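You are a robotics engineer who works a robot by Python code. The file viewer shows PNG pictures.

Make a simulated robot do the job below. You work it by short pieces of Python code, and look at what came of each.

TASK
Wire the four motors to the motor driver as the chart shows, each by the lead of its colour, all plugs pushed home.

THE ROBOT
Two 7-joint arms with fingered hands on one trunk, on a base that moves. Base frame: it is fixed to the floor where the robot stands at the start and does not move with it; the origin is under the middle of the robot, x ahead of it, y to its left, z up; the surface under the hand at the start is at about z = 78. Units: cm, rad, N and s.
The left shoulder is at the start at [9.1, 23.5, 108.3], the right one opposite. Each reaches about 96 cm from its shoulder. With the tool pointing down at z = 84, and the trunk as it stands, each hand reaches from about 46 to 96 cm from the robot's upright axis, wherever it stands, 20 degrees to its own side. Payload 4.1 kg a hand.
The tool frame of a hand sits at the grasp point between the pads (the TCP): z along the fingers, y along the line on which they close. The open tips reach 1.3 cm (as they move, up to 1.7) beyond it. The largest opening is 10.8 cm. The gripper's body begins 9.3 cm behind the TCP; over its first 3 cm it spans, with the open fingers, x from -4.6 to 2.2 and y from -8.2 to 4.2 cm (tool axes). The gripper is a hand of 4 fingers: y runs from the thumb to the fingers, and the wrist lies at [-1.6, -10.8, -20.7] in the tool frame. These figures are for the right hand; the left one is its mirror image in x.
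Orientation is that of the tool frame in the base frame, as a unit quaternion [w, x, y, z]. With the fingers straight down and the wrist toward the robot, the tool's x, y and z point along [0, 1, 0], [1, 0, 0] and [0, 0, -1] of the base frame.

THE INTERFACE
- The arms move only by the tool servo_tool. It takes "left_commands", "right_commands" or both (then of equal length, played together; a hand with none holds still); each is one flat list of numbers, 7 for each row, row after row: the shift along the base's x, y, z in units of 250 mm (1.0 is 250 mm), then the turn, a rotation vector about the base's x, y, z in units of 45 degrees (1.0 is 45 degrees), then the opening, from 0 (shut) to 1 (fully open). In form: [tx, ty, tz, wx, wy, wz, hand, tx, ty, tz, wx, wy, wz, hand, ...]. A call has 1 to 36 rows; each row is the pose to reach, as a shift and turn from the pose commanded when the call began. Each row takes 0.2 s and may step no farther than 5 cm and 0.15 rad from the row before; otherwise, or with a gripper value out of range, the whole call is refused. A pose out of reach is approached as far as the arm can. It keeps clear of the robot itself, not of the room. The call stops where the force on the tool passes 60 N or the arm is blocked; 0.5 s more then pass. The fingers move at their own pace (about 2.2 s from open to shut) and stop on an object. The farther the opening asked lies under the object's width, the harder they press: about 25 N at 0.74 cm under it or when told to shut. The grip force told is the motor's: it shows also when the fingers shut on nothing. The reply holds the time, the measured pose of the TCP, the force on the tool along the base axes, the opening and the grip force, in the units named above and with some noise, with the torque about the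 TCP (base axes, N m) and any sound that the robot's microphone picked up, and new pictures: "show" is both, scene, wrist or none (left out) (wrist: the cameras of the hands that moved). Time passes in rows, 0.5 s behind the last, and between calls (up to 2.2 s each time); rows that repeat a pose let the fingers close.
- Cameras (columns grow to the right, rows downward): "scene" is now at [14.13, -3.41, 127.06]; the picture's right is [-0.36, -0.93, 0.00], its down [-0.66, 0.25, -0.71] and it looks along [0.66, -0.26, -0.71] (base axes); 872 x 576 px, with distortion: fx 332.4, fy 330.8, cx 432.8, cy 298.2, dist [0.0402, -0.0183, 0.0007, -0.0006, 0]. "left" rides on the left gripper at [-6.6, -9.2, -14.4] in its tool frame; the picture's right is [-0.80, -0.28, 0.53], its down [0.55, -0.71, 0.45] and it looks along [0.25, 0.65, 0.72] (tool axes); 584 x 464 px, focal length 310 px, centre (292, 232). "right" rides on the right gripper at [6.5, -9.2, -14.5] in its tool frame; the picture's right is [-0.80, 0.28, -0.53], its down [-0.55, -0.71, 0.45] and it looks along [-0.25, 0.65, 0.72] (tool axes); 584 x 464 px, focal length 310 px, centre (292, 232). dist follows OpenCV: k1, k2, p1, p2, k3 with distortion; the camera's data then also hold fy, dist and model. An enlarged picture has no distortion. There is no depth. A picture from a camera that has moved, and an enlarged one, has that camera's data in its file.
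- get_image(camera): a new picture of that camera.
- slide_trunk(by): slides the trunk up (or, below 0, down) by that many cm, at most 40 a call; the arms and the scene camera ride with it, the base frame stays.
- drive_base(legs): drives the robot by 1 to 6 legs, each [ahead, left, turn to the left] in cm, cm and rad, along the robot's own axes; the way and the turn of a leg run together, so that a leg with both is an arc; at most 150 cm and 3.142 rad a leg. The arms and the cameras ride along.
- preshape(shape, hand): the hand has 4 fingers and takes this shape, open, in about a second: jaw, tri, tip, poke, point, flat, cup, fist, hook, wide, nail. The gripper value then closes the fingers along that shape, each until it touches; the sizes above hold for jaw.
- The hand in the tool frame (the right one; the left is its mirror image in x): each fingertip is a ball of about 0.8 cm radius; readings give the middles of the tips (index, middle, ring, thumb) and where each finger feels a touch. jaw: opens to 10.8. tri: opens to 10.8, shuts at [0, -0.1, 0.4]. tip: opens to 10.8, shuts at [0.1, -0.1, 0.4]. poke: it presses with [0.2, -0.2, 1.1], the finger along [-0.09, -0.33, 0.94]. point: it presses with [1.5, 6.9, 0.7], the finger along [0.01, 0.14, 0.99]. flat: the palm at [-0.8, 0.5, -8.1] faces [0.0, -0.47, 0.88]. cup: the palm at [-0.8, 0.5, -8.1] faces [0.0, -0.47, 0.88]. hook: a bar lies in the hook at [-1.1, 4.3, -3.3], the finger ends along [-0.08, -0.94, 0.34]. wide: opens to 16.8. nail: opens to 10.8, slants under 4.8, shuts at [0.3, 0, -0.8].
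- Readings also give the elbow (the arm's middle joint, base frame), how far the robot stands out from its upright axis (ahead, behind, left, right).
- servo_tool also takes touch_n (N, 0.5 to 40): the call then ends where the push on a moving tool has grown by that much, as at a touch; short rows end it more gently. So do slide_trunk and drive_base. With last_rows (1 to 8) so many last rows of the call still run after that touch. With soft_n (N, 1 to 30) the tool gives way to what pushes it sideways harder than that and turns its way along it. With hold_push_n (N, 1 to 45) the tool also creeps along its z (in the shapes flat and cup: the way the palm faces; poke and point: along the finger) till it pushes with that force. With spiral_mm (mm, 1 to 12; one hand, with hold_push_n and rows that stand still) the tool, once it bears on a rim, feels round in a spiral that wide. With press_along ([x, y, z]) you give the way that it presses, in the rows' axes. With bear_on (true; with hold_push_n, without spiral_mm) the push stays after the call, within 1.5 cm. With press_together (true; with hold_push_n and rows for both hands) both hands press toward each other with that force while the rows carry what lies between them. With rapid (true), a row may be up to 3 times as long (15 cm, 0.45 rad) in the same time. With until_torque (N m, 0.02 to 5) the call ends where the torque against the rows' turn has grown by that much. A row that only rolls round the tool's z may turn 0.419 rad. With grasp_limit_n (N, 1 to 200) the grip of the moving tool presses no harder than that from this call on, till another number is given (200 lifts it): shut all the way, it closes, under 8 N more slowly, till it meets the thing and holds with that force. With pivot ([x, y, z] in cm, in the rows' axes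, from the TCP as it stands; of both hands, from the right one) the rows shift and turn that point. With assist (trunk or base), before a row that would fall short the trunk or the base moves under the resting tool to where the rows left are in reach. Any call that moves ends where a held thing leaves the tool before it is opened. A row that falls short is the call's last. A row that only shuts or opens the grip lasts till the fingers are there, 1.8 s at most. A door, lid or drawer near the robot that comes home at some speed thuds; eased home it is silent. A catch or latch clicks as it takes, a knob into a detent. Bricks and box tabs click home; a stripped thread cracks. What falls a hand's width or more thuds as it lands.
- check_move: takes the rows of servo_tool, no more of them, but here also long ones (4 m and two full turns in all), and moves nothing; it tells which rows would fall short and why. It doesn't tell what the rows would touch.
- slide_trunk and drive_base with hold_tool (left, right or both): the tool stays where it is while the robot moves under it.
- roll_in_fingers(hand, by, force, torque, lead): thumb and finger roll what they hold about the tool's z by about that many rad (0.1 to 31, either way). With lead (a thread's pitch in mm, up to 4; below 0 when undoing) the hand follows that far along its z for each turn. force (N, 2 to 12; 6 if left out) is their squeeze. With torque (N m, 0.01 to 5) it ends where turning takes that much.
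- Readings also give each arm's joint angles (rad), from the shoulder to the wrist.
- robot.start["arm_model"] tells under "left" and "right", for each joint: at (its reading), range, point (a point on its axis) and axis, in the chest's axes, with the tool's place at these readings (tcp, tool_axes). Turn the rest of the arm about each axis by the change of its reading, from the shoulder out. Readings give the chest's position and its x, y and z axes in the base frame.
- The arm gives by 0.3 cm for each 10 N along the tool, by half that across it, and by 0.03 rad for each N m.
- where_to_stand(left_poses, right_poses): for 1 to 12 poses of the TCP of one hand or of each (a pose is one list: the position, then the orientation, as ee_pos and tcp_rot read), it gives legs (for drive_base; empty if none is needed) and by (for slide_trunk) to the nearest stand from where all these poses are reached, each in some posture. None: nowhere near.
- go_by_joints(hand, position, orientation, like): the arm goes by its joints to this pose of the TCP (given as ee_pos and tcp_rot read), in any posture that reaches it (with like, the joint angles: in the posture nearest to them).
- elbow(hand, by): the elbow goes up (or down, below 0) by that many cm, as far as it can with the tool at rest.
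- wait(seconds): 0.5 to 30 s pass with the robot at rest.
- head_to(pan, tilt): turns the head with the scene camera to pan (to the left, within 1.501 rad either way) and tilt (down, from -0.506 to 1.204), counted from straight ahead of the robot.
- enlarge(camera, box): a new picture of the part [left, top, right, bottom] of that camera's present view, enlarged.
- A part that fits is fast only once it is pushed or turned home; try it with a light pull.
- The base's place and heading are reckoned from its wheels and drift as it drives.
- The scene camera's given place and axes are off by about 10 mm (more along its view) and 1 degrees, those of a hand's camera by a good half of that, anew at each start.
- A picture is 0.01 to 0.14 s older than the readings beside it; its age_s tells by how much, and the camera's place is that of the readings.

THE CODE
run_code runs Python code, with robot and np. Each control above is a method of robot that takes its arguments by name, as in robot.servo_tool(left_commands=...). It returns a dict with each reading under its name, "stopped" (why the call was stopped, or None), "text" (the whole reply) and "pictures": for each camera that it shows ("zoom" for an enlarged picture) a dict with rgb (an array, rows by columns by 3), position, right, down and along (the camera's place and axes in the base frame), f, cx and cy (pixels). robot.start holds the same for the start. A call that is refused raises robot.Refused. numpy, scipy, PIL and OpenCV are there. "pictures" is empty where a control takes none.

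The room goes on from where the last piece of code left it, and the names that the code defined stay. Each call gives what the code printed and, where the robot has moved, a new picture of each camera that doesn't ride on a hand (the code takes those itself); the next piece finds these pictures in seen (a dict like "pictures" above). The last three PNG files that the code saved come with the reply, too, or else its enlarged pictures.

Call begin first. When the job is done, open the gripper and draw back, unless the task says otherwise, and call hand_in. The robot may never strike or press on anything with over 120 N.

Request:
begin()

```text
The code runs in /workdir/runs/start0.
t: 0.0
left_ee_pos: [59.2, 16.04, 103.37]
left_tcp_rot: [-0.001, 0.707, 0.707, 0.0]
left_ft_force: [0.0, -0.5, 0.6]
left_ft_torque: [0.03, 0.0, 0.0]
left_gripper_width: 10.78
left_grip_force: 0.0
left_shape: jaw
left_fingertips: [[-0.92, 6.08, 0.43], [1.0, 6.2, 0.43], [2.87, 6.2, -0.02], [0.69, -6.08, 0.24]]
left_joint angles: [1.26, 0.969, -0.705, 2.257, 1.143, -1.859, 1.34]
left_elbow: [39.96, 46.82, 108.04]
right_ee_pos: [60.36, -32.51, 113.03]
right_tcp_rot: [0.0, 0.707, 0.707, -0.001]
right_ft_force: [0.2, -0.1, 0.5]
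right_ft_torque: [-0.01, -0.01, -0.01]
right_gripper_width: 10.76
right_grip_force: 0.0
right_shape: jaw
right_fingertips: [[0.94, 6.05, 0.42], [-0.95, 6.24, 0.48], [-2.77, 6.16, -0.02], [-0.72, -6.15, 0.24]]
right_joint angles: [1.34, 1.33, -0.559, 1.646, -1.754, 1.686, -2.573]
right_elbow: [30.37, -54.79, 115.9]
trunk travel left (down, up): [-57.5, 36.5]
robot x, y, heading: [-0.26, -0.2, -0.004]
stands out: [68.4, 28.9, 54.6, 62.6]
chest position: [0.5, -0.05, 106.84]
chest axes: [[1.0, 0.0, -0.0041], [0.0, 1.0, 0.0007], [0.0041, -0.0007, 1.0]]
head pan, tilt: [-0.37, 0.78]
at 0 s; pictures: scene
```

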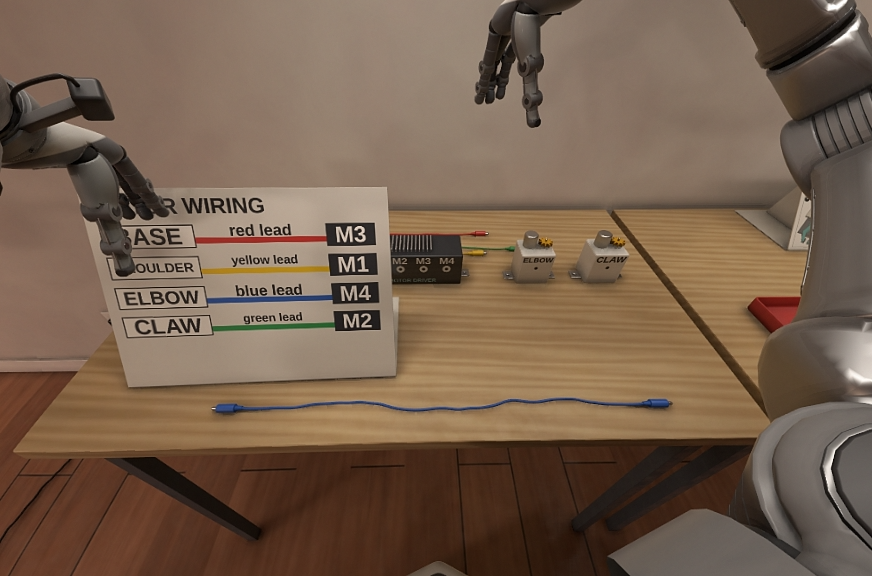

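```python
from PIL import Image
import json
print(robot.start.keys())
print(robot.start['arm_model'])
def save(p,name):
    Image.fromarray(np.asarray(p['rgb']).astype(np.uint8)).save(name)
r=robot.enlarge(camera='scene',box=[360,180,660,320])
save(r['pictures']['zoom'],'a.png')
print({k:v for k,v in r['pictures']['zoom'].items() if k!='rgb'})
r=robot.get_image(camera='left'); save(r['pictures']['left'],'b.png')
print({k:v for k,v in r['pictures']['left'].items() if k!='rgb'})
r=robot.get_image(camera='right'); save(r['pictures']['right'],'c.png')
print({k:v for k,v in r['pictures']['right'].items() if k!='rgb'})
print(r.keys())
```

```text
dict_keys(['stopped', 'text', 't', 'left_ee_pos', 'left_tcp_rot', 'left_ft_force', 'left_ft_torque', 'left_gripper_width', 'left_grip_force', 'left_shape', 'left_fingertips', 'left_joint angles', 'left_elbow', 'right_ee_pos', 'right_tcp_rot', 'right_ft_force', 'right_ft_torque', 'right_gripper_width', 'right_grip_force', 'right_shape', 'right_fingertips', 'right_joint angles', 'right_elbow', 'trunk travel left (down, up)', 'robot x, y, heading', 'stands out', 'chest position', 'chest axes', 'head pan, tilt', 'pictures', 'arm_model'])
{'left': {'at': [1.261, 0.96883, -0.70546, 2.25654, 1.14267, -1.85825, 1.34094], 'range': [[-1.15192, 2.96706], [-0.40143, 2.56563], [-2.56563, 2.56563], [0.03491, 2.51327], [-2.86234, 2.86234], [-2.00713, 2.00713], [-3.00197, 3.00197]], 'point': [[6.56, 16.64, 0.05], [8.63, 23.55, 1.49], [17.21, 31.16, 1.0], [39.18, 46.84, 1.21], [42.24, 37.27, 5.75], [47.31, 17.8, 17.65], [50.65, 17.8, 13.28]], 'axis': [[0.0012, -0.9555, -0.2949], [0.3011, -0.2809, 0.9113], [-0.7474, -0.663, 0.0427], [0.2556, -0.3463, -0.9026], [-0.0012, 0.9335, -0.3585], [-0.7733, -0.2282, -0.5915], [-0.6076, 0.0004, 0.7942]], 'slides':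 [False, False, False, False, False, False, False], 'tcp': [58.28, 16.17, -2.96], 'tool_axes': [[0.0001, 1.0, -0.0005], [1.0, -0.0001, 0.0073], [0.0073, -0.0005, -1.0]]}, 'right': {'at': [1.34094, 1.33081, -0.55781, 1.64497, -1.75423, 1.68686, -2.57227], 'range': [[-1.15192, 2.96706], [-0.40143, 2.56563], [-2.56563, 2.56563], [0.03491, 2.51327], [-2.86234, 2.86234], [-2.00713, 2.00713], [-3.00197, 3.00197]], 'point': [[6.56, -16.5, 0.07], [8.67, -23.36, 1.69], [14.42, -33.17, 3.34], [29.82, -54.56, 9.14], [37.81, -51.47, 16.07], [48.35, -33.95, 27.4], [51.69, -33.95, 23.03]], 'axis': [[-0.0012, -0.9551, 0.2961], [-0.224, -0.2884, -0.931], [0.5001, -0.8539, 0.1442], [-0.5911, -0.215, 0.7774], [0.594, 0.536, 0.5999], [-0.4286, 0.8419, -0.3279], [0.6074, -0.0001, -0.7944]], 'slides': [False, False, False, False, False, False, False], 'tcp': [59.32, -32.34, 6.78], 'tool_axes': [[-0.0004, 1.0, -0.0005], [1.0, 0.0004, 0.007], [0.007, -0.0005, -1.0]]}}
{'position': array([ 14.13,  -3.41, 127.06]), 'right': array([-3.609e-01, -9.326e-01,  9.000e-04]), 'down': array([-0.6588,  0.2542, -0.7081]), 'along': array([ 0.6602, -0.2561, -0.7061]), 'f': 976.3, 'cx': 213.3, 'cy': 429.7, 'age_s': 0.043}
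{'position': array([ 49.97,   9.52, 117.86]), 'right': array([-0.2855, -0.797 , -0.5322]), 'down': array([-0.7067,  0.5502, -0.4449]), 'along': array([ 0.6475,  0.2491, -0.7202]), 'f': 310.4, 'cx': 292.0, 'cy': 232.0, 'age_s': 0.047}
{'position': array([ 51.09, -25.9 , 127.48]), 'right': array([ 0.2851, -0.7976,  0.5316]), 'down': array([-0.7058, -0.5499, -0.4466]), 'along': array([ 0.6485, -0.2479, -0.7197]), 'f': 310.4, 'cx': 292.0, 'cy': 232.0, 'age_s': 0.017}
dict_keys(['stopped', 'text', 'taken', 'pictures'])
at 0 s; pictures: a.png, b.png, c.png
```

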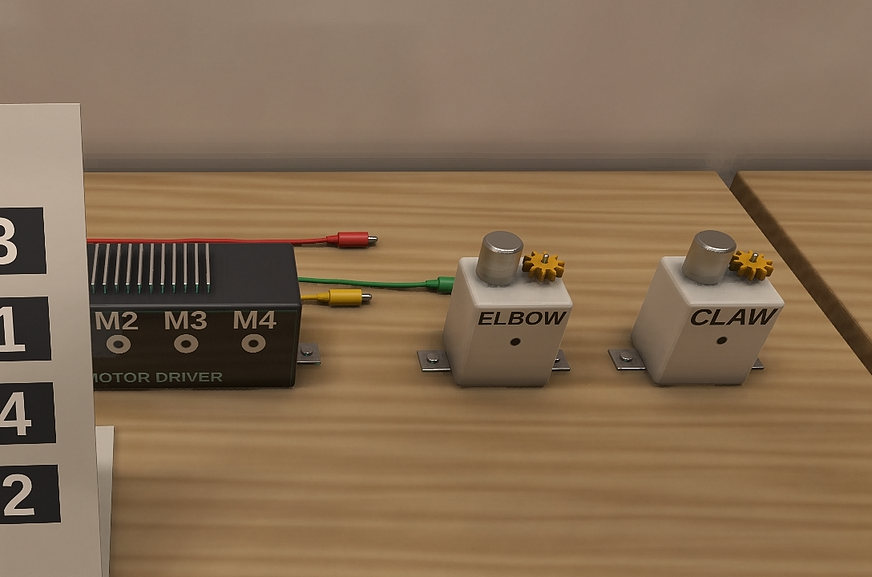

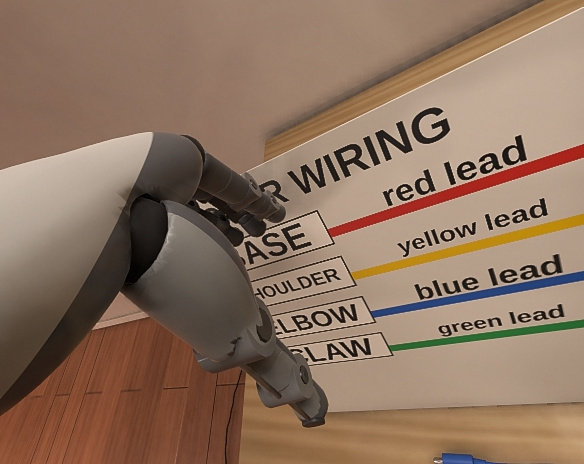

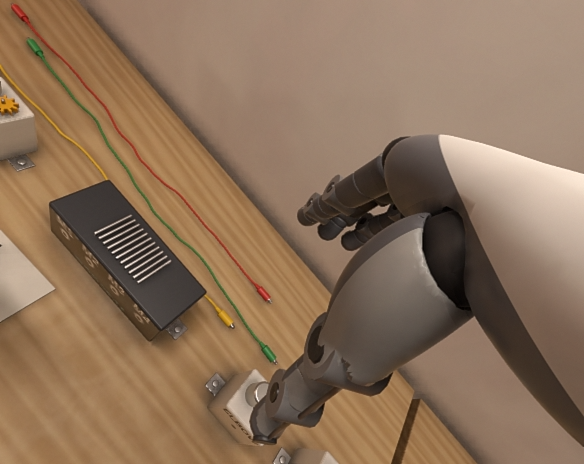

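```python
import cv2
from scipy.spatial.transform import Rotation as Rot
np.set_printoptions(precision=3,suppress=True,linewidth=160)
def ray(p,u,v):
    if p.get('dist') is not None and np.any(np.asarray(p['dist'])!=0):
        K=np.array([[p['f'],0,p['cx']],[0,p.get('fy',p['f']),p['cy']],[0,0,1]],float)
        x,y=cv2.undistortPoints(np.array([[[u,v]]],float),K,np.asarray(p['dist'],float))[0,0]
    else:
        x=(u-p['cx'])/p['f']; y=(v-p['cy'])/p.get('fy',p['f'])
    d=x*np.asarray(p['right'])+y*np.asarray(p['down'])+np.asarray(p['along'])
    return np.asarray(p['position'],float), d/np.linalg.norm(d)
def onz(p,u,v,z=78):
    o,d=ray(p,u,v); return o+d*(z-o[2])/d[2]
def proj(p,P):
    d=np.asarray(P,float)-np.asarray(p['position'])
    x=d@p['right']/(d@p['along']); y=d@p['down']/(d@p['along'])
    if p.get('dist') is not None:
        k1,k2,p1,p2,k3=p['dist']; r2=x*x+y*y; s=1+k1*r2+k2*r2*r2+k3*r2**3
        x,y=x*s+2*p1*x*y+p2*(r2+2*x*x), y*s+p1*(r2+2*y*y)+2*p2*x*y
    return np.array([p['f']*x+p['cx'],p.get('fy',p['f'])*y+p['cy']])
def tri(obs):
    A=np.zeros((3,3));b=np.zeros(3);rs=[]
    for p,u,v in obs:
        o,d=ray(p,u,v);M=np.eye(3)-np.outer(d,d);A+=M;b+=M@o;rs.append((o,M))
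    X=np.linalg.solve(A,b)
    return X,[round(float(np.linalg.norm(M@(X-o))),2) for o,M in rs]
s0=robot.start['pictures']['scene']
print({k:v for k,v in s0.items() if k!='rgb'})
for n,(u,v) in dict(tfl=(14,455),tfr=(764,438),tbr=(607,210),bl=(225,408),br=(657,403),chartL=(127,387),chartR=(396,376),drvR=(461,283),elbow=(533,283),claw=(600,283)).items():
    print(n,onz(s0,u,v))
r=robot.slide_trunk(by=30)
print(r['text'])
```

```text
{'position': array([ 14.13,  -3.41, 127.06]), 'right': array([-0.361, -0.933,  0.001]), 'down': array([-0.659,  0.254, -0.708]), 'along': array([ 0.66 , -0.256, -0.706]), 'f': 332.4, 'cx': 432.8, 'cy': 298.2, 'fy': 330.8, 'dist': array([ 0.04 , -0.018,  0.001, -0.001,  0.   ]), 'model': 'radial', 'age_s': 0.043}
tfl [52.029 44.732 78.   ]
tfr [ 15.894 -55.608  78.   ]
tbr [ 75.327 -79.754  78.   ]
bl [49.036 17.528 78.   ]
br [ 25.536 -45.6    78.   ]
chartL [58.78 32.27 78.  ]
chartR [44.819 -8.676 78.   ]
drvR [ 62.197 -28.679  78.   ]
elbow [ 56.531 -43.341  78.   ]
claw [ 51.311 -56.832  78.   ]
t: 4.3
left_ee_pos: [59.29, 16.05, 133.36]
left_tcp_rot: [-0.002, 0.707, 0.707, 0.0]
left_ft_force: [-0.1, -0.6, 0.6]
left_ft_torque: [0.0, -0.06, -0.03]
left_gripper_width: 10.78
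left_grip_force: 0.2
left_shape: jaw
left_fingertips: [[-0.92, 6.08, 0.43], [1.0, 6.2, 0.43], [2.87, 6.2, -0.02], [0.69, -6.08, 0.24]]
left_joint angles: [1.264, 0.967, -0.7, 2.257, 1.147, -1.864, 1.34]
left_elbow: [39.67, 46.81, 137.72]
right_ee_pos: [60.29, -32.49, 142.94]
right_tcp_rot: [-0.001, 0.707, 0.707, -0.001]
right_ft_force: [-0.3, 0.3, -0.4]
right_ft_torque: [0.0, -0.02, 0.02]
right_gripper_width: 10.76
right_grip_force: 0.1
right_shape: jaw
right_fingertips: [[0.94, 6.05, 0.42], [-0.95, 6.24, 0.48], [-2.77, 6.16, -0.02], [-0.72, -6.15, 0.24]]
right_joint angles: [1.344, 1.328, -0.553, 1.642, -1.754, 1.695, -2.573]
right_elbow: [30.4, -54.66, 145.61]
trunk travel left (down, up): [-87.5, 6.5]
robot x, y, heading: [-0.26, -0.2, -0.004]
stands out: [68.5, 28.9, 54.5, 62.5]
chest position: [0.55, -0.18, 136.62]
chest axes: [[1.0, 0.0, -0.0045], [0.0, 1.0, 0.0007], [0.0045, -0.0007, 1.0]]
head pan, tilt: [-0.37, 0.78]
at 4 s; pictures: scene
```

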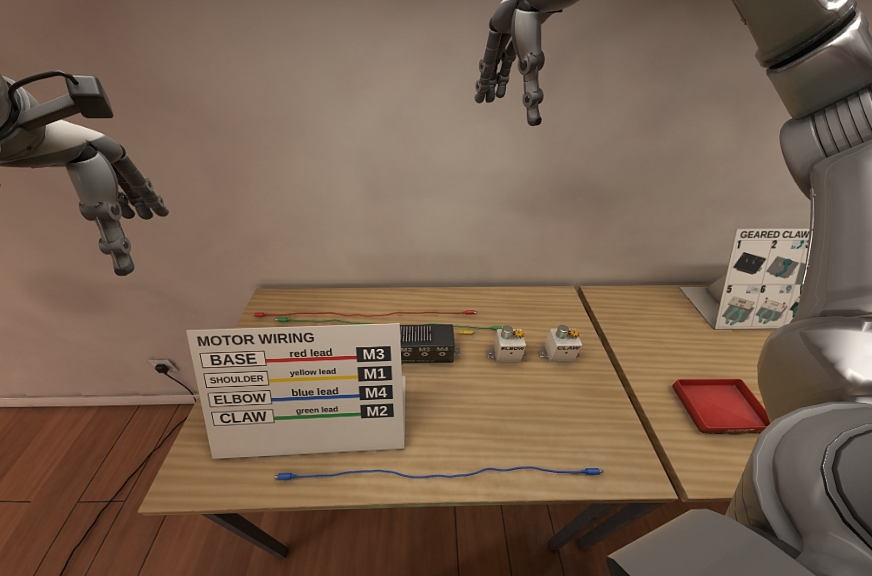

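```python
st={}
def upd(r):
    for k,v in r.items():
        if k not in('pictures','text'): st[k]=v
    return r
upd(r)
def q2R(q): return Rot.from_quat([q[1],q[2],q[3],q[0]]).as_matrix()
def R2q(R):
    q=Rot.from_matrix(R).as_quat(); return [float(q[3]),float(q[0]),float(q[1]),float(q[2])]
def pose(h): return np.array(st[h+'_ee_pos'],float), q2R(st[h+'_tcp_rot'])
grip={'left':1.0,'right':1.0}
def rv(v): return Rot.from_rotvec(v).as_matrix()
def mkrows(dp,dr,g0,g1,step=4.0,astep=0.13,n=None,hold=0):
    if n is None: n=max(1,int(np.ceil(max(np.linalg.norm(dp)/step,np.linalg.norm(dr)/astep))))
    rows=[]
    for i in range(1,n+1):
        s=i/n
        rows.append(list(np.asarray(dp)*s/25)+list(np.asarray(dr)*s/(np.pi/4))+[g1])
    rows+= [rows[-1]]*hold
    return rows
def flat(rows): return [float(x) for r_ in rows for x in r_]
def brief(h,r=None):
    s=f"{h}: p={np.array(st[h+'_ee_pos'])} q={np.array(st[h+'_tcp_rot'])} F={np.array(st[h+'_ft_force'])} T={np.array(st[h+'_ft_torque'])} w={st[h+'_gripper_width']} gf={st[h+'_grip_force']}"
    if r is not None and r.get('stopped'): s+=' STOP: '+str(r['stopped'])
    print(s)
def rel(h,dp=(0,0,0),dr=(0,0,0),g=None,step=4.0,astep=0.13,n=None,hold=0,quiet=False,**kw):
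    if g is None: g=grip[h]
    rows=mkrows(np.array(dp,float),np.array(dr,float),grip[h],g,step,astep,n,hold)
    grip[h]=g
    r=upd(robot.servo_tool(**{h+'_commands':flat(rows)},**kw))
    if not quiet: brief(h,r)
    return r
def goto(h,p=None,R=None,g=None,**kw):
    p0,R0=pose(h)
    dp=np.zeros(3) if p is None else np.array(p,float)-p0
    dr=np.zeros(3) if R is None else Rot.from_matrix(R@R0.T).as_rotvec()
    return rel(h,dp,dr,g,**kw)
def chk(h,p,R):
    p0,R0=pose(h)
    rows=mkrows(np.array(p,float)-p0,Rot.from_matrix(R@R0.T).as_rotvec(),1,grip[h])
    return robot.check_move(**{h+'_commands':flat(rows)})['text']
def pic(cam,name=None):
    p=robot.get_image(camera=cam)['pictures'][cam]
    if name: save(p,name)
    return p
def zoom(cam,box,name=None):
    p=robot.enlarge(camera=cam,box=[int(b) for b in box])['pictures']['zoom']
    if name: save(p,name)
    return p
Rdown=np.array([[0,1,0],[1,0,0],[0,0,-1.]]).T
s1=seen['scene']
th=-0.346
Rt=rv([0,0,th])
def T(P): return Rt.T@np.asarray(P,float)
def B(P): return Rt@np.asarray(P,float)
for n,a,b in [('chartTL',(77,188),(186,330)),('chartTR',(387,187),(400,323)),('chartBL',(127,387),(211,459)),('chartBR',(396,376),(405,448)),('tfl',(14,455),(138,512)),('tbr',(607,210),(575,286)),('blueL',(225,408),(285,477)),('blueR',(657,403),(594,471)),('elbowhole',(537,268),(512,352))]:
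    X,e=tri([(s0,*a),(s1,*b)]); print(n,T(X),e)
Rl=rv([0,0,th])@rv([0,0.5,0])@Rdown
print(chk('left',B([62,28,128]),Rl))
```

```text
chartTL [ 58.86   49.184 105.023] [0.27, 0.27]
chartTR [ 59.823   7.19  104.582] [0.11, 0.11]
chartBL [43.688 49.615 78.8  ] [0.21, 0.21]
chartBR [44.473  7.037 78.984] [0.11, 0.11]
tfl [34.217 61.078 76.861] [0.01, 0.01]
tbr [ 99.391 -50.313  77.149] [0.06, 0.06]
blueL [38.994 31.876 80.074] [0.14, 0.14]
blueR [ 39.141 -33.939  78.5  ] [0.11, 0.11]
elbowhole [ 67.956 -21.402  82.247] [0.14, 0.14]
every row is in reach
left fingertips at the last pose, as now bent (base frame): [[72.1, 2.8, 124.8], [72.8, 4.5, 124.8], [73.6, 6.2, 125.1], [62.6, 7.9, 130.8]]
at 4 s; pictures: scene
```

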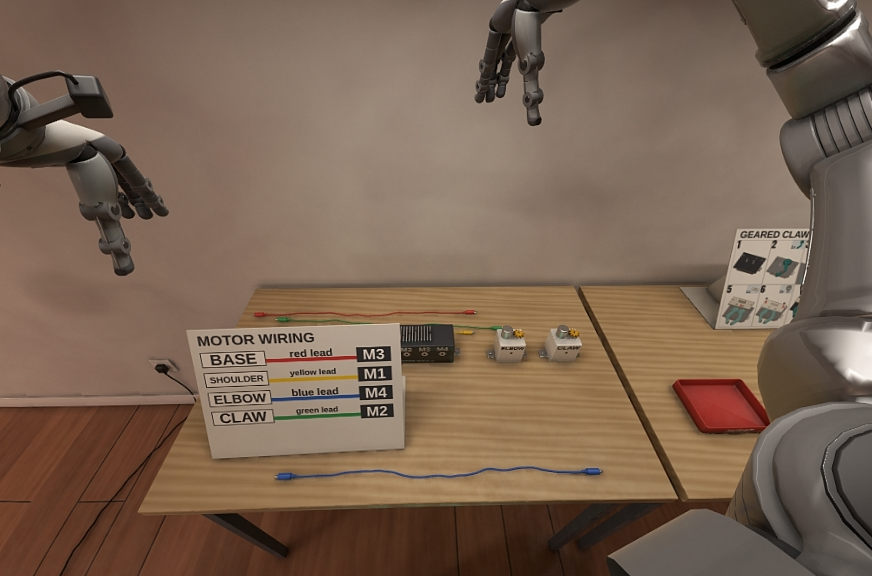

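```python
Rl=rv([0,0,th])@rv([0,0.55,0])@Rdown
print(chk('left',B([66,38,128]),Rl))
r=goto('left',B([66,38,128]),Rl)
pl1=pic('left','a.png'); print(T(pl1['position']),T(pl1['along']))
```

```text
every row is in reach
left fingertips at the last pose, as now bent (base frame): [[79.1, 10.9, 124.6], [79.8, 12.6, 124.5], [80.6, 14.3, 124.8], [69.9, 15.9, 131.1]]
left: p=[ 74.86  13.32 128.07] q=[-0.222  0.787  0.554 -0.157] F=[-0.1 -0.3 -0.4] T=[-0.03  0.01 -0.03] w=10.76 gf=0.0
[ 65.579  31.306 145.25 ] [ 0.18   0.249 -0.952]
at 6 s; pictures: scene, a.png
```

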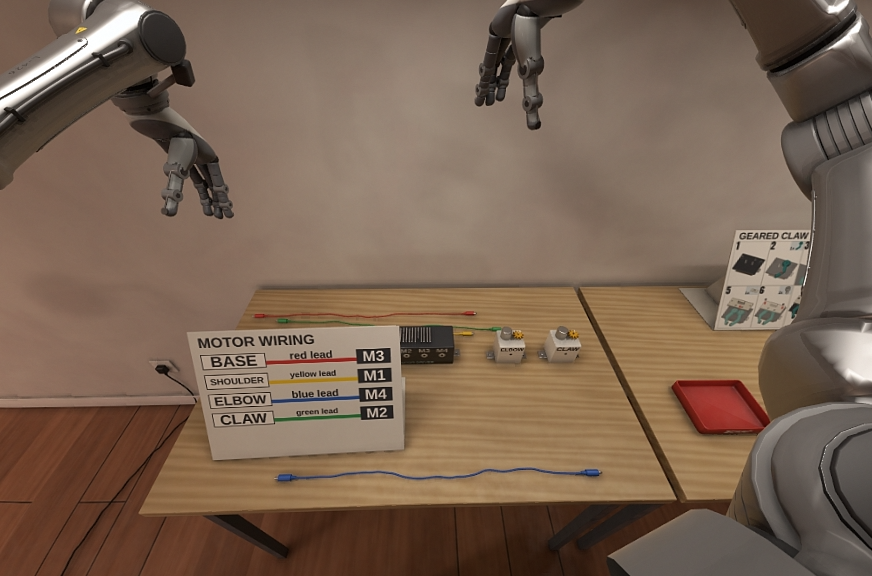

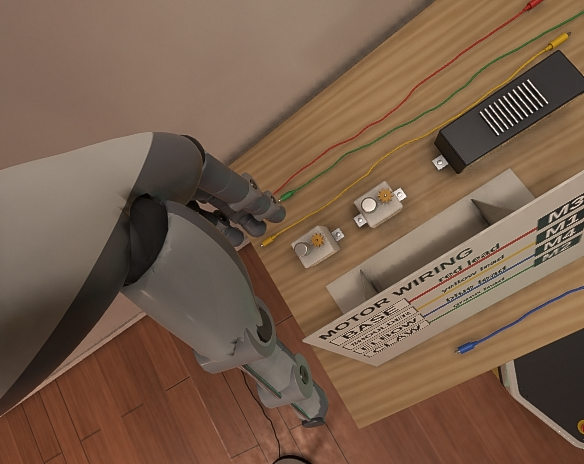

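```python
z1=zoom('left',[260,130,560,370],'a.png')
for n,(u,v,z) in dict(footL=(326,284,78.3),footR=(513,169,78.3),m1=(318,245,85),m2=(380,203,85),yL=(267,240,78.5),yR=(558,40,78.5),gL=(286,196,78.5),rR=(532,4,78.5),blueL=(466,347,78.5),tfl=(360,427,78),chartBL=(378,365,78.3),chartTL=(303,340,105),tbl=(231,163,78)).items():
    print(n,T(onz(pl1,u,v,z)))
```

```text
footL [64.424 48.53  78.3  ]
footR [64.399  6.648 78.3  ]
m1 [71.82  43.971 85.   ]
m2 [71.999 29.675 85.   ]
yL [79.985 54.9   78.5  ]
yR [ 79.482 -11.525  78.5  ]
gL [85.851 45.519 78.5  ]
rR [ 87.754 -12.345  78.5  ]
blueL [40.691 31.657 78.5  ]
tfl [35.554 58.788 78.   ]
chartBL [44.899 48.252 78.3  ]
chartTL [ 60.201  48.463 105.   ]
tbl [100.982  52.801  78.   ]
at 6 s; pictures: a.png
```

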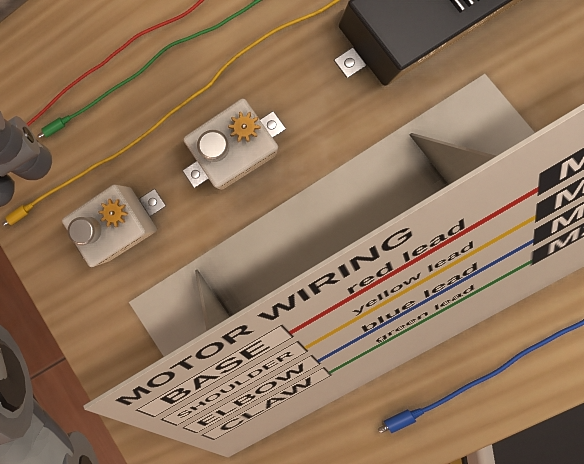

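```python
r=upd(robot.head_to(pan=-1.0,tilt=0.8)); sR=r['pictures']['scene']; save(sR,'a.png')
r=upd(robot.head_to(pan=0.5,tilt=0.9)); sL=r['pictures']['scene']; save(sL,'b.png')
r=upd(robot.head_to(pan=-0.35,tilt=1.2)); sD=r['pictures']['scene']
```

```text
at 11 s; pictures: scene, a.png, b.png
```

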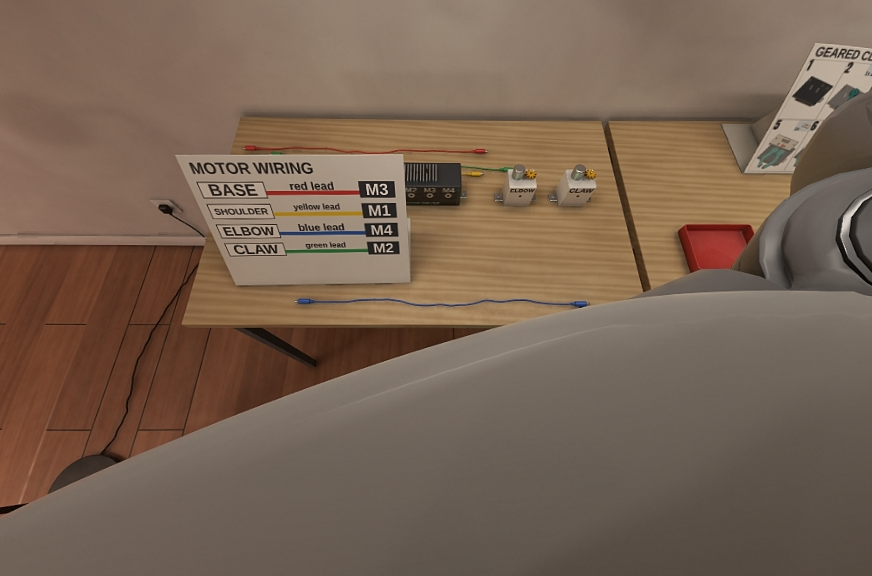

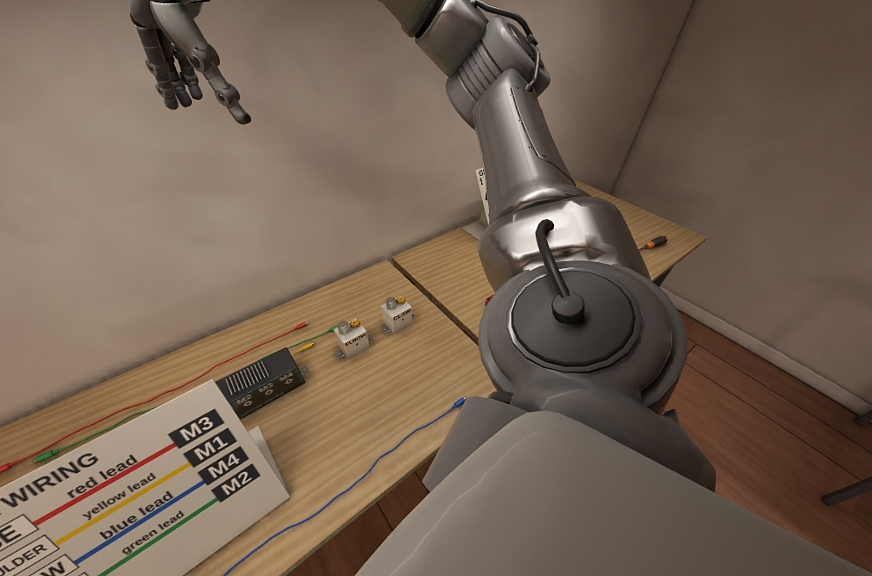

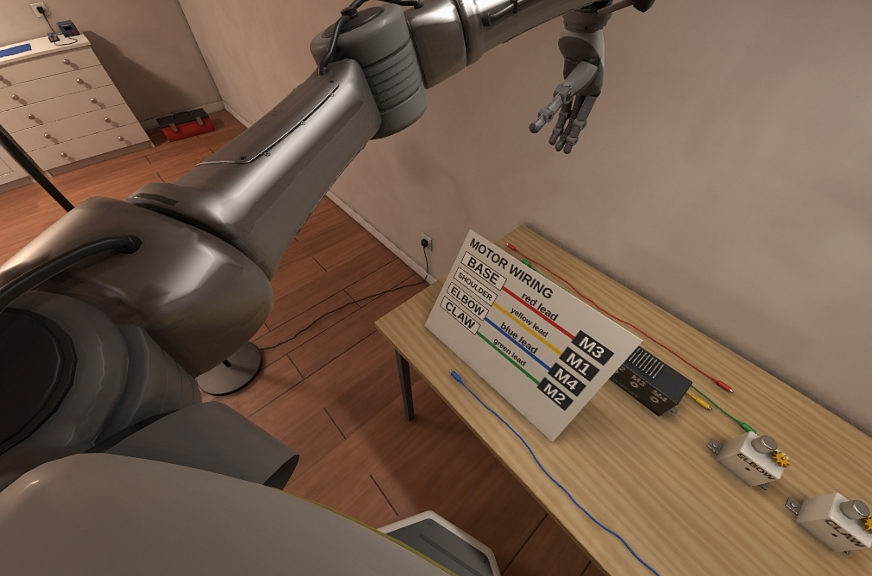

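```python
print('lamp',T(onz(sL,228,368,2)), T(onz(sD,90,475,2)))
print('base front',T(onz(sL,430,513,25)),T(onz(sL,492,548,25)))
print('legL',T(onz(sL,409,419,0)),'legs',T(onz(s1,286,555,0)),T(onz(s1,552,548,0)))
print('t2 corner',T(onz(sR,706,238,78)),'tray',T(onz(s1,672,381,79)),T(onz(s1,702,432,79)),T(onz(s1,765,432,79)),'chart2',T(onz(s1,716,329,78)),T(onz(s1,680,288,78)))
AM=robot.start['arm_model']
def chestT():
    return np.array(st['chest position'],float), np.array(st['chest axes'],float).T
def fk(h,q,ch=None):
    m=AM[h]; R=np.eye(3); t=np.zeros(3); pts=[];axs=[]
    for i in range(7):
        a=np.array(m['axis'][i]);a=a/np.linalg.norm(a); p=np.array(m['point'][i])
        pts.append(R@p+t); axs.append(R@a)
        Ri=rv(a*(q[i]-m['at'][i])); t=t+R@(p-Ri@p); R=R@Ri
    c,Rc=ch if ch is not None else chestT()
    return c+Rc@(R@np.array(m['tcp'])+t), Rc@R@np.array(m['tool_axes']).T, [c+Rc@x for x in pts],[Rc@x for x in axs]
for h in('left','right'):
    p,R,pts,_=fk(h,st[h+'_joint angles']); print(p,pose(h)[0],Rot.from_matrix(R@pose(h)[1].T).as_rotvec())
r=upd(robot.head_to(pan=-0.45,tilt=0.3))
ims=[]
for sh in ['tip','nail','tri','jaw']:
    r=upd(robot.preshape(shape=sh,hand='right')); grip['right']=1
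    print(sh,'open',st['right_fingertips'],st['right_gripper_width'])
    for g in (0.25,0.09):
        r=rel('right',g=g,hold=3,quiet=True); print(sh,g,st['right_fingertips'],st['right_gripper_width'])
    a=pic('right')['rgb']
    p=pic('scene'); c=proj(p,pose('right')[0]+[0,0,6])
    b=zoom('scene',[c[0]-110,c[1]-87,c[0]+110,c[1]+87])['rgb']
    ims.append(np.hstack([a,cv2.resize(b,(584,464))]))
Image.fromarray(np.vstack(ims[:2])).save('a.png');Image.fromarray(np.vstack(ims[2:])).save('b.png')
```

```text
lamp [-14.978 134.01    2.   ] [ -5.371 138.327   2.   ]
base front [18.56  18.503 25.   ] [27.027 -1.142 25.   ]
legL [36.624 54.167  0.   ] legs [37.486 55.367  0.   ] [ 37.152 -43.962   0.   ]
t2 corner [  34.127 -156.71    78.   ] tray [ 60.411 -62.181  79.   ] [ 46.956 -61.917  79.   ] [ 46.69  -76.537  79.   ] chart2 [ 78.508 -85.624  78.   ] [ 96.721 -84.806  78.   ]
[ 74.385  13.401 128.25 ] [ 74.86  13.34 128.06] [ 0.    -0.005 -0.004]
[ 59.791 -32.364 143.222] [ 60.32 -32.57 142.96] [-0.001 -0.004  0.001]
tip open [[0.09, 6.12, 0.23], [-1.01, -0.46, -5.02], [-2.72, -0.86, -5.5], [-0.72, -6.15, 0.24]] 10.0
tip 0.25 [[0.07, 1.94, 0.51], [-0.94, -0.41, -5.11], [-2.65, -0.77, -5.86], [-0.13, -2.26, 0.3]] 2.55
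tip 0.09 [[0.15, 1.23, 0.53], [-0.92, -0.42, -5.02], [-2.77, -0.83, -6.05], [-0.04, -1.33, 0.31]] 0.82
nail open [[-0.02, 5.99, 0.34], [-0.92, -0.42, -5.02], [-2.77, -0.83, -6.05], [-0.75, -5.99, 0.2]] 10.08
nail 0.25 [[0.05, 2.08, -0.68], [-0.92, -0.42, -5.02], [-2.73, -0.76, -5.94], [0.0, -2.22, -0.91]] 2.72
nail 0.09 [[0.31, 1.17, -0.79], [-0.87, -0.42, -5.09], [-2.71, -0.82, -6.0], [0.11, -1.32, -0.9]] 0.92
tri open [[0.9, 6.04, 0.43], [-1.0, 5.8, 0.48], [-2.71, -0.82, -6.0], [-0.63, -5.98, 0.24]] 10.25
tri 0.25 [[0.98, 2.05, 0.47], [-0.88, 2.1, 0.37], [-2.69, -0.81, -5.9], [-0.09, -2.2, 0.28]] 2.85
tri 0.09 [[0.94, 1.18, 0.35], [-1.04, 1.33, 0.45], [-2.62, -0.85, -6.06], [-0.03, -1.28, 0.31]] 1.0
jaw open [[0.94, 6.2, 0.44], [-1.01, 5.88, 0.54], [-2.76, 5.64, 0.18], [-0.8, -6.0, 0.25]] 10.4
jaw 0.25 [[0.93, 2.03, 0.39], [-0.96, 2.12, 0.41], [-2.82, 2.06, -0.01], [-0.08, -2.24, 0.35]] 2.6
jaw 0.09 [[0.74, 1.26, 0.47], [-1.01, 1.28, 0.52], [-2.86, 1.3, 0.08], [-0.06, -1.3, 0.19]] 0.78
at 34 s; pictures: scene, a.png, b.png
```

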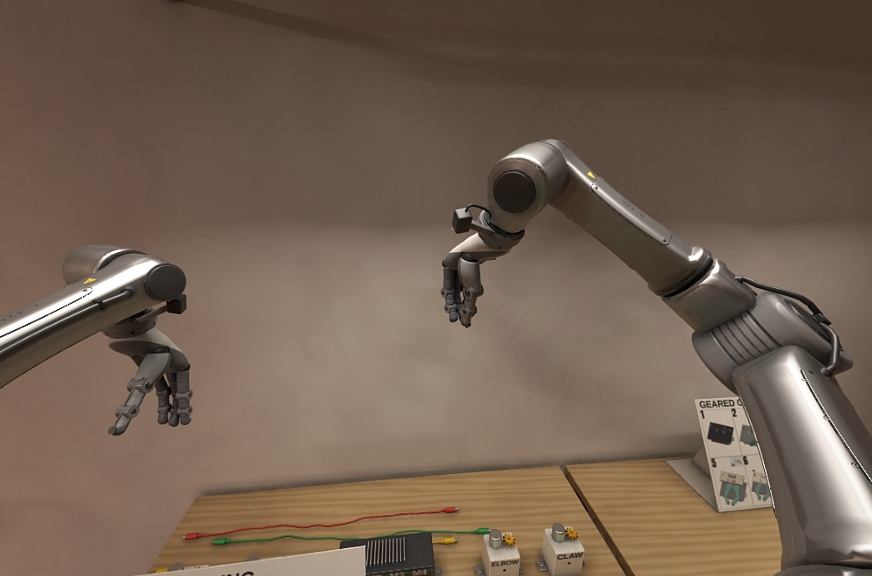

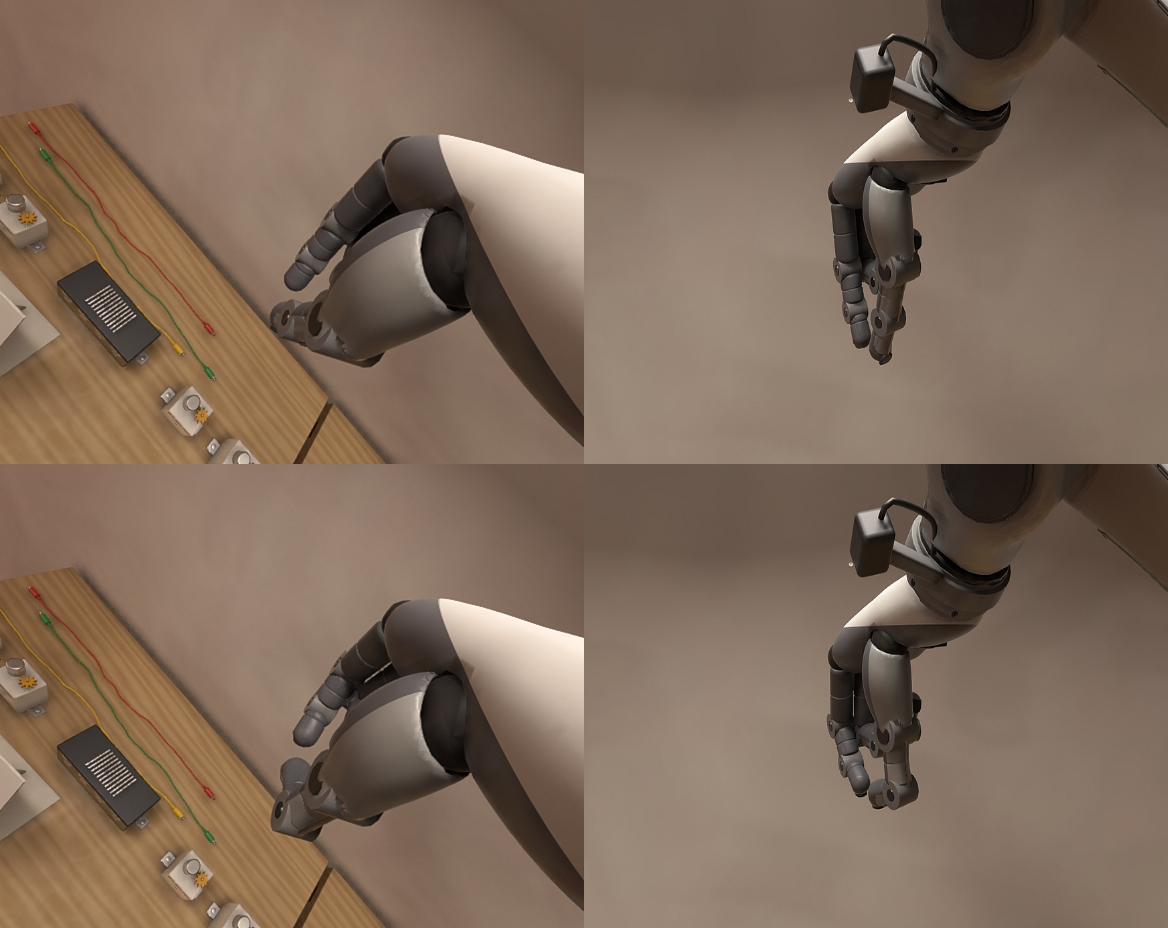

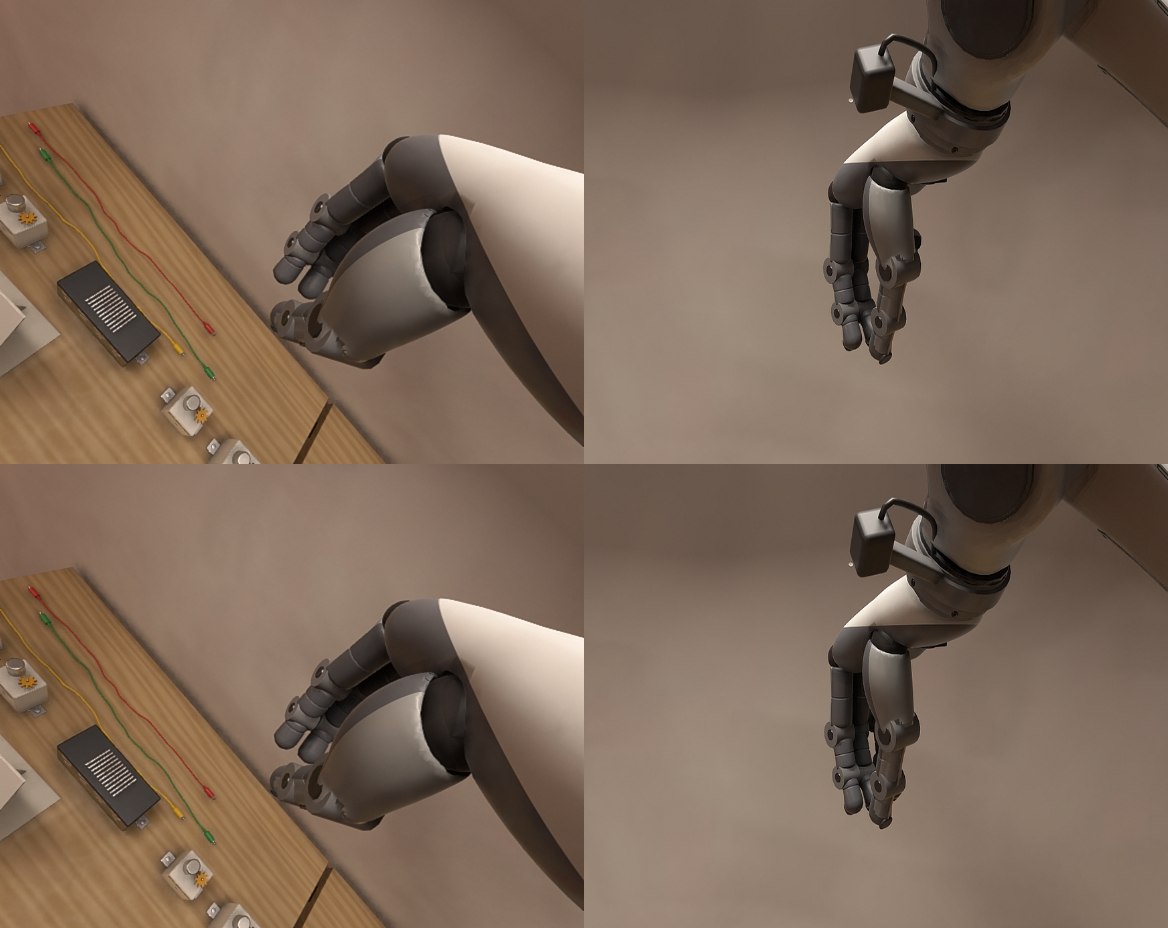

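```python
r=upd(robot.drive_base(legs=[[0,0,-0.342]])); print(st['robot x, y, heading'],r['stopped'])
r=goto('left',B([55,42,140]),Rt@Rdown)
r=upd(robot.head_to(pan=0,tilt=0.85))
r=upd(robot.slide_trunk(by=-20)); print(r['text'])
```

```text
[-0.29, 0.07, -0.339] None
left: p=[ 65.57  20.92 140.22] q=[0.001 0.818 0.575 0.002] F=[0.  0.8 0.6] T=[ 0.    0.02 -0.01] w=10.76 gf=0.0
t: 43.5
left_ee_pos: [65.57, 21.0, 120.13]
left_tcp_rot: [0.001, 0.818, 0.575, 0.002]
left_ft_force: [-0.6, 0.1, 0.3]
left_ft_torque: [-0.03, 0.03, -0.03]
left_gripper_width: 10.76
left_grip_force: 0.0
left_shape: jaw
left_fingertips: [[-0.92, 6.08, 0.43], [1.0, 6.2, 0.43], [2.87, 6.2, -0.02], [0.69, -6.08, 0.24]]
left_joint angles: [1.031, 1.71, -0.496, 2.143, 1.569, -1.398, 0.799]
left_elbow: [35.93, 51.18, 127.41]
right_ee_pos: [46.0, -50.26, 123.38]
right_tcp_rot: [-0.001, 0.815, 0.579, 0.0]
right_ft_force: [-0.9, 0.5, 0.6]
right_ft_torque: [-0.01, 0.03, -0.03]
right_gripper_width: 0.78
right_grip_force: 0.1
right_shape: jaw
right_fingertips: [[0.74, 1.26, 0.47], [-1.01, 1.28, 0.52], [-2.86, 1.3, 0.08], [-0.09, -1.38, 0.3]]
right_joint angles: [1.344, 1.33, -0.562, 1.649, -1.752, 1.688, -2.566]
right_elbow: [10.65, -61.75, 126.0]
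trunk travel left (down, up): [-67.8, 26.2]
robot x, y, heading: [-0.29, 0.07, -0.337]
stands out: [65.7, 28.9, 67.6, 62.4]
chest position: [0.41, -0.06, 116.96]
chest axes: [[0.9436, -0.3309, -0.0031], [0.3309, 0.9437, -0.0002], [0.003, -0.0008, 1.0]]
head pan, tilt: [0.0, 0.852]
at 43 s; pictures: scene
```

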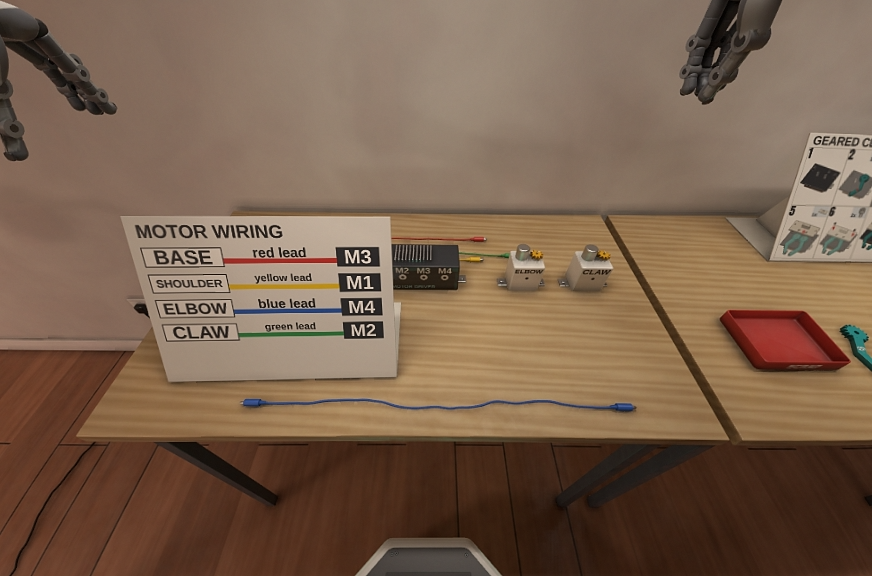

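```python
s2=seen['scene']
za=zoom('scene',[575,375,675,441],'a.png')
zb=zoom('scene',[385,235,485,301],'b.png')
zc=zoom('scene',[490,225,630,317],'c.png')
for z in (za,zb,zc): print(z['f'],z['cx'],z['cy'],z['rgb'].shape)
```

```text
2912.9 -1224.7 -664.7 (577, 872, 3)
2894.0 416.8 552.2 (577, 872, 3)
2078.7 -352.7 459.1 (577, 872, 3)
at 43 s; pictures: a.png, b.png, c.png
```

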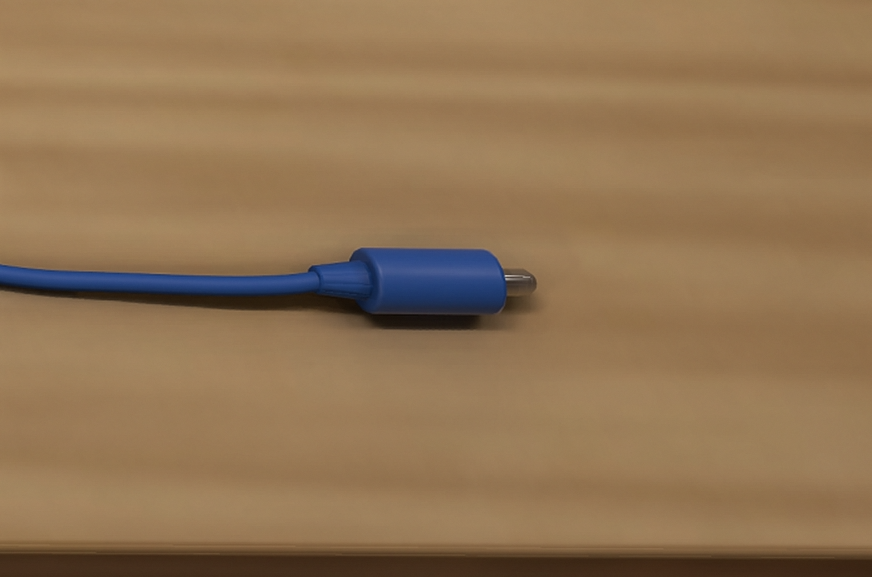

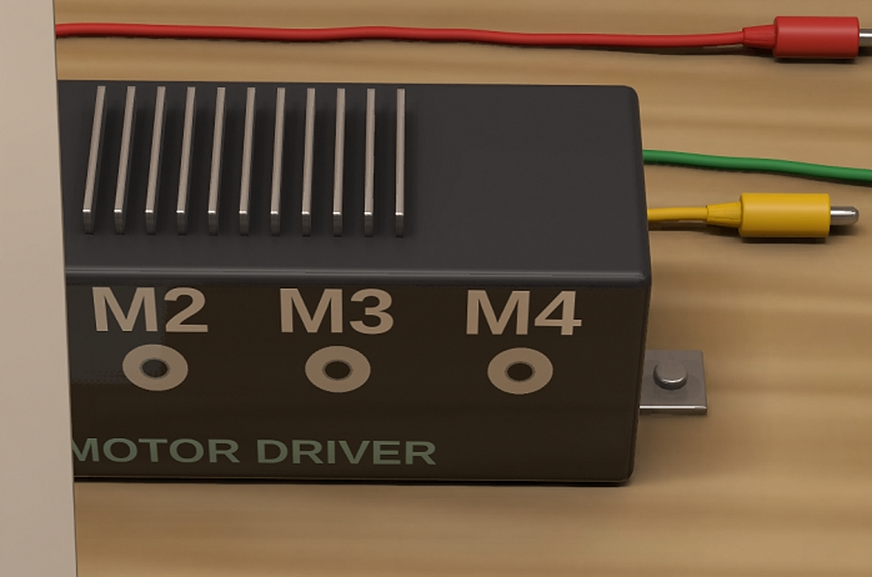

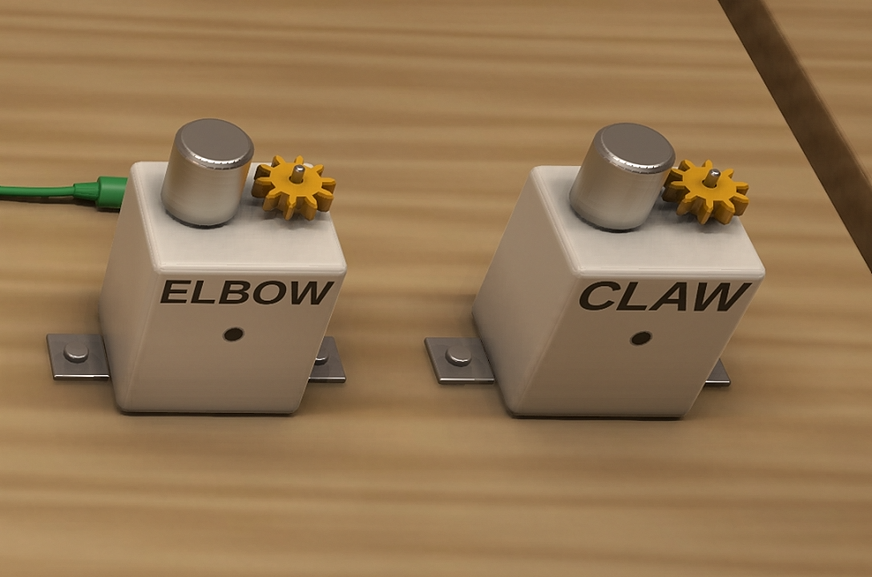

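```python
def onu(p,u,v,U):
    o,d=ray(p,u,v); o=T(o);d=T(d); return o+d*(U-o[0])/d[0]
for n,(u,v) in dict(bootrear=(313,279),bodyrear=(365,281),bodyfront=(493,282),tip=(537,283),side1=(425,248),side2=(430,315)).items(): print(n,T(onz(za,u,v,78.7)))
for n,(u,v) in dict(bootrear=(708,213),bodyrear=(741,214),bodyfront=(828,215),tip=(859,215)).items(): print(n,T(onz(zb,u,v,78.7)))
a=T(onz(zb,80,476,78));b=T(onz(zb,625,486,78));print(a,b)
for n,(u,v) in dict(M2=(155,368),M3=(338,370),M4=(520,371),M4l=(506,371),M4r=(534,371),top=(520,279)).items(): print(n,onu(zb,u,v,b[0]))
a=T(onz(zc,122,413,78));b=T(onz(zc,295,414,78));c=T(onz(zc,512,417,78));d=T(onz(zc,685,419,78));print(a,b,c,d)
for n,(u,v) in dict(E=(233,334),El=(223,334),Er=(243,334),Etop=(250,272),C=(641,338)).items(): print(n,onu(zc,u,v,b[0]))
print(T(onz(s2,78,436)),T(onz(s2,727,441)),T(onz(s2,232,211)),T(onz(s2,601,215)))
print('chart',T(onz(s2,168,382)),T(onz(s2,396,377)))
```

```text
bootrear [ 39.262 -31.259  78.7  ]
bodyrear [ 39.229 -32.314  78.7  ]
bodyfront [ 39.231 -34.939  78.7  ]
tip [ 39.218 -35.836  78.7  ]
side1 [ 39.95  -33.805  78.7  ]
side2 [ 38.521 -33.39   78.7  ]
bootrear [78.117 -7.883 78.7  ]
bodyrear [78.082 -8.856 78.7  ]
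bodyfront [ 78.062 -11.424  78.7  ]
tip [ 78.07  -12.341  78.7  ]
[68.036  9.905 78.   ] [67.801 -5.072 78.   ]
M2 [67.801  7.52  82.475]
M3 [67.801  2.71  82.444]
M4 [67.801 -2.072 82.451]
M4l [67.801 -1.704 82.448]
M4r [67.801 -2.44  82.455]
top [67.801 -1.982 85.77 ]
[ 67.839 -17.475  78.   ] [ 67.848 -24.067  78.   ] [ 67.768 -32.303  78.   ] [ 67.725 -38.861  78.   ]
E [ 67.848 -20.79   82.315]
El [ 67.848 -20.425  82.311]
Er [ 67.848 -21.154  82.318]
Etop [ 67.848 -20.727  85.444]
C [ 67.848 -35.702  82.245]
[33.852 60.194 78.   ] [ 33.947 -48.993  78.   ] [99.512 60.812 78.   ] [ 98.655 -48.904  78.   ]
chart [43.857 50.346 78.   ] [44.981  7.544 78.   ]
at 43 s; pictures: none, as the robot has not moved
```

```python
chart0=dict(BL=T(onz(s2,168,382)),BR=T(onz(s2,396,377)))
for n,a,b,c in [('TL',(77,188),(186,330),(121,216)),('TR',(387,187),(400,323),(390,217))]:
    X,e=tri([(s0,*a),(s1,*b),(s2,*c)]); print(n,T(X),e)
Rc=Rt@rv([0,0,0.026])@rv([0,0.52,0])@Rdown
top=np.array([59.6,28.5,104.7]); sl=np.array([np.sin(.52),0,np.cos(.52)])
print(chk('left',B(top+8*sl),Rc))
r=goto('left',B(top+10*sl),Rc)
pl2=pic('left','a.png')
for v in (10,-10,-26): print(v,chk('left',B(top-3.5*sl+[-1,v-28.5,0]),Rc))
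```

```text
TL [ 58.742  49.232 105.037] [0.38, 0.15, 0.24]
TR [ 59.745   7.294 104.602] [0.22, 0.04, 0.23]
every row is in reach
left fingertips at the last pose, as now bent (base frame): [[74.2, 2.6, 108.2], [74.8, 4.4, 108.2], [75.6, 6.0, 108.5], [64.7, 7.4, 114.5]]
left: p=[ 70.36   4.71 113.44] q=[-0.213  0.782  0.566 -0.152] F=[-0.7 -0.3 -0.7] T=[-0.02 -0.01  0.  ] w=10.76 gf=0.1
10 every row is in reach
left fingertips at the last pose, as now bent (base frame): [[61.6, -12.4, 98.3], [62.3, -10.6, 98.2], [63.1, -8.9, 98.5], [52.2, -7.5, 104.4]]
-10 every row is in reach
left fingertips at the last pose, as now bent (base frame): [[54.9, -31.2, 98.3], [55.5, -29.4, 98.2], [56.3, -27.8, 98.5], [45.4, -26.3, 104.4]]
-26 every row is in reach
left fingertips at the last pose, as now bent (base frame): [[49.4, -46.2, 98.3], [50.1, -44.4, 98.2], [50.9, -42.8, 98.5], [40.0, -41.3, 104.4]]
at 45 s; pictures: scene, a.png
```

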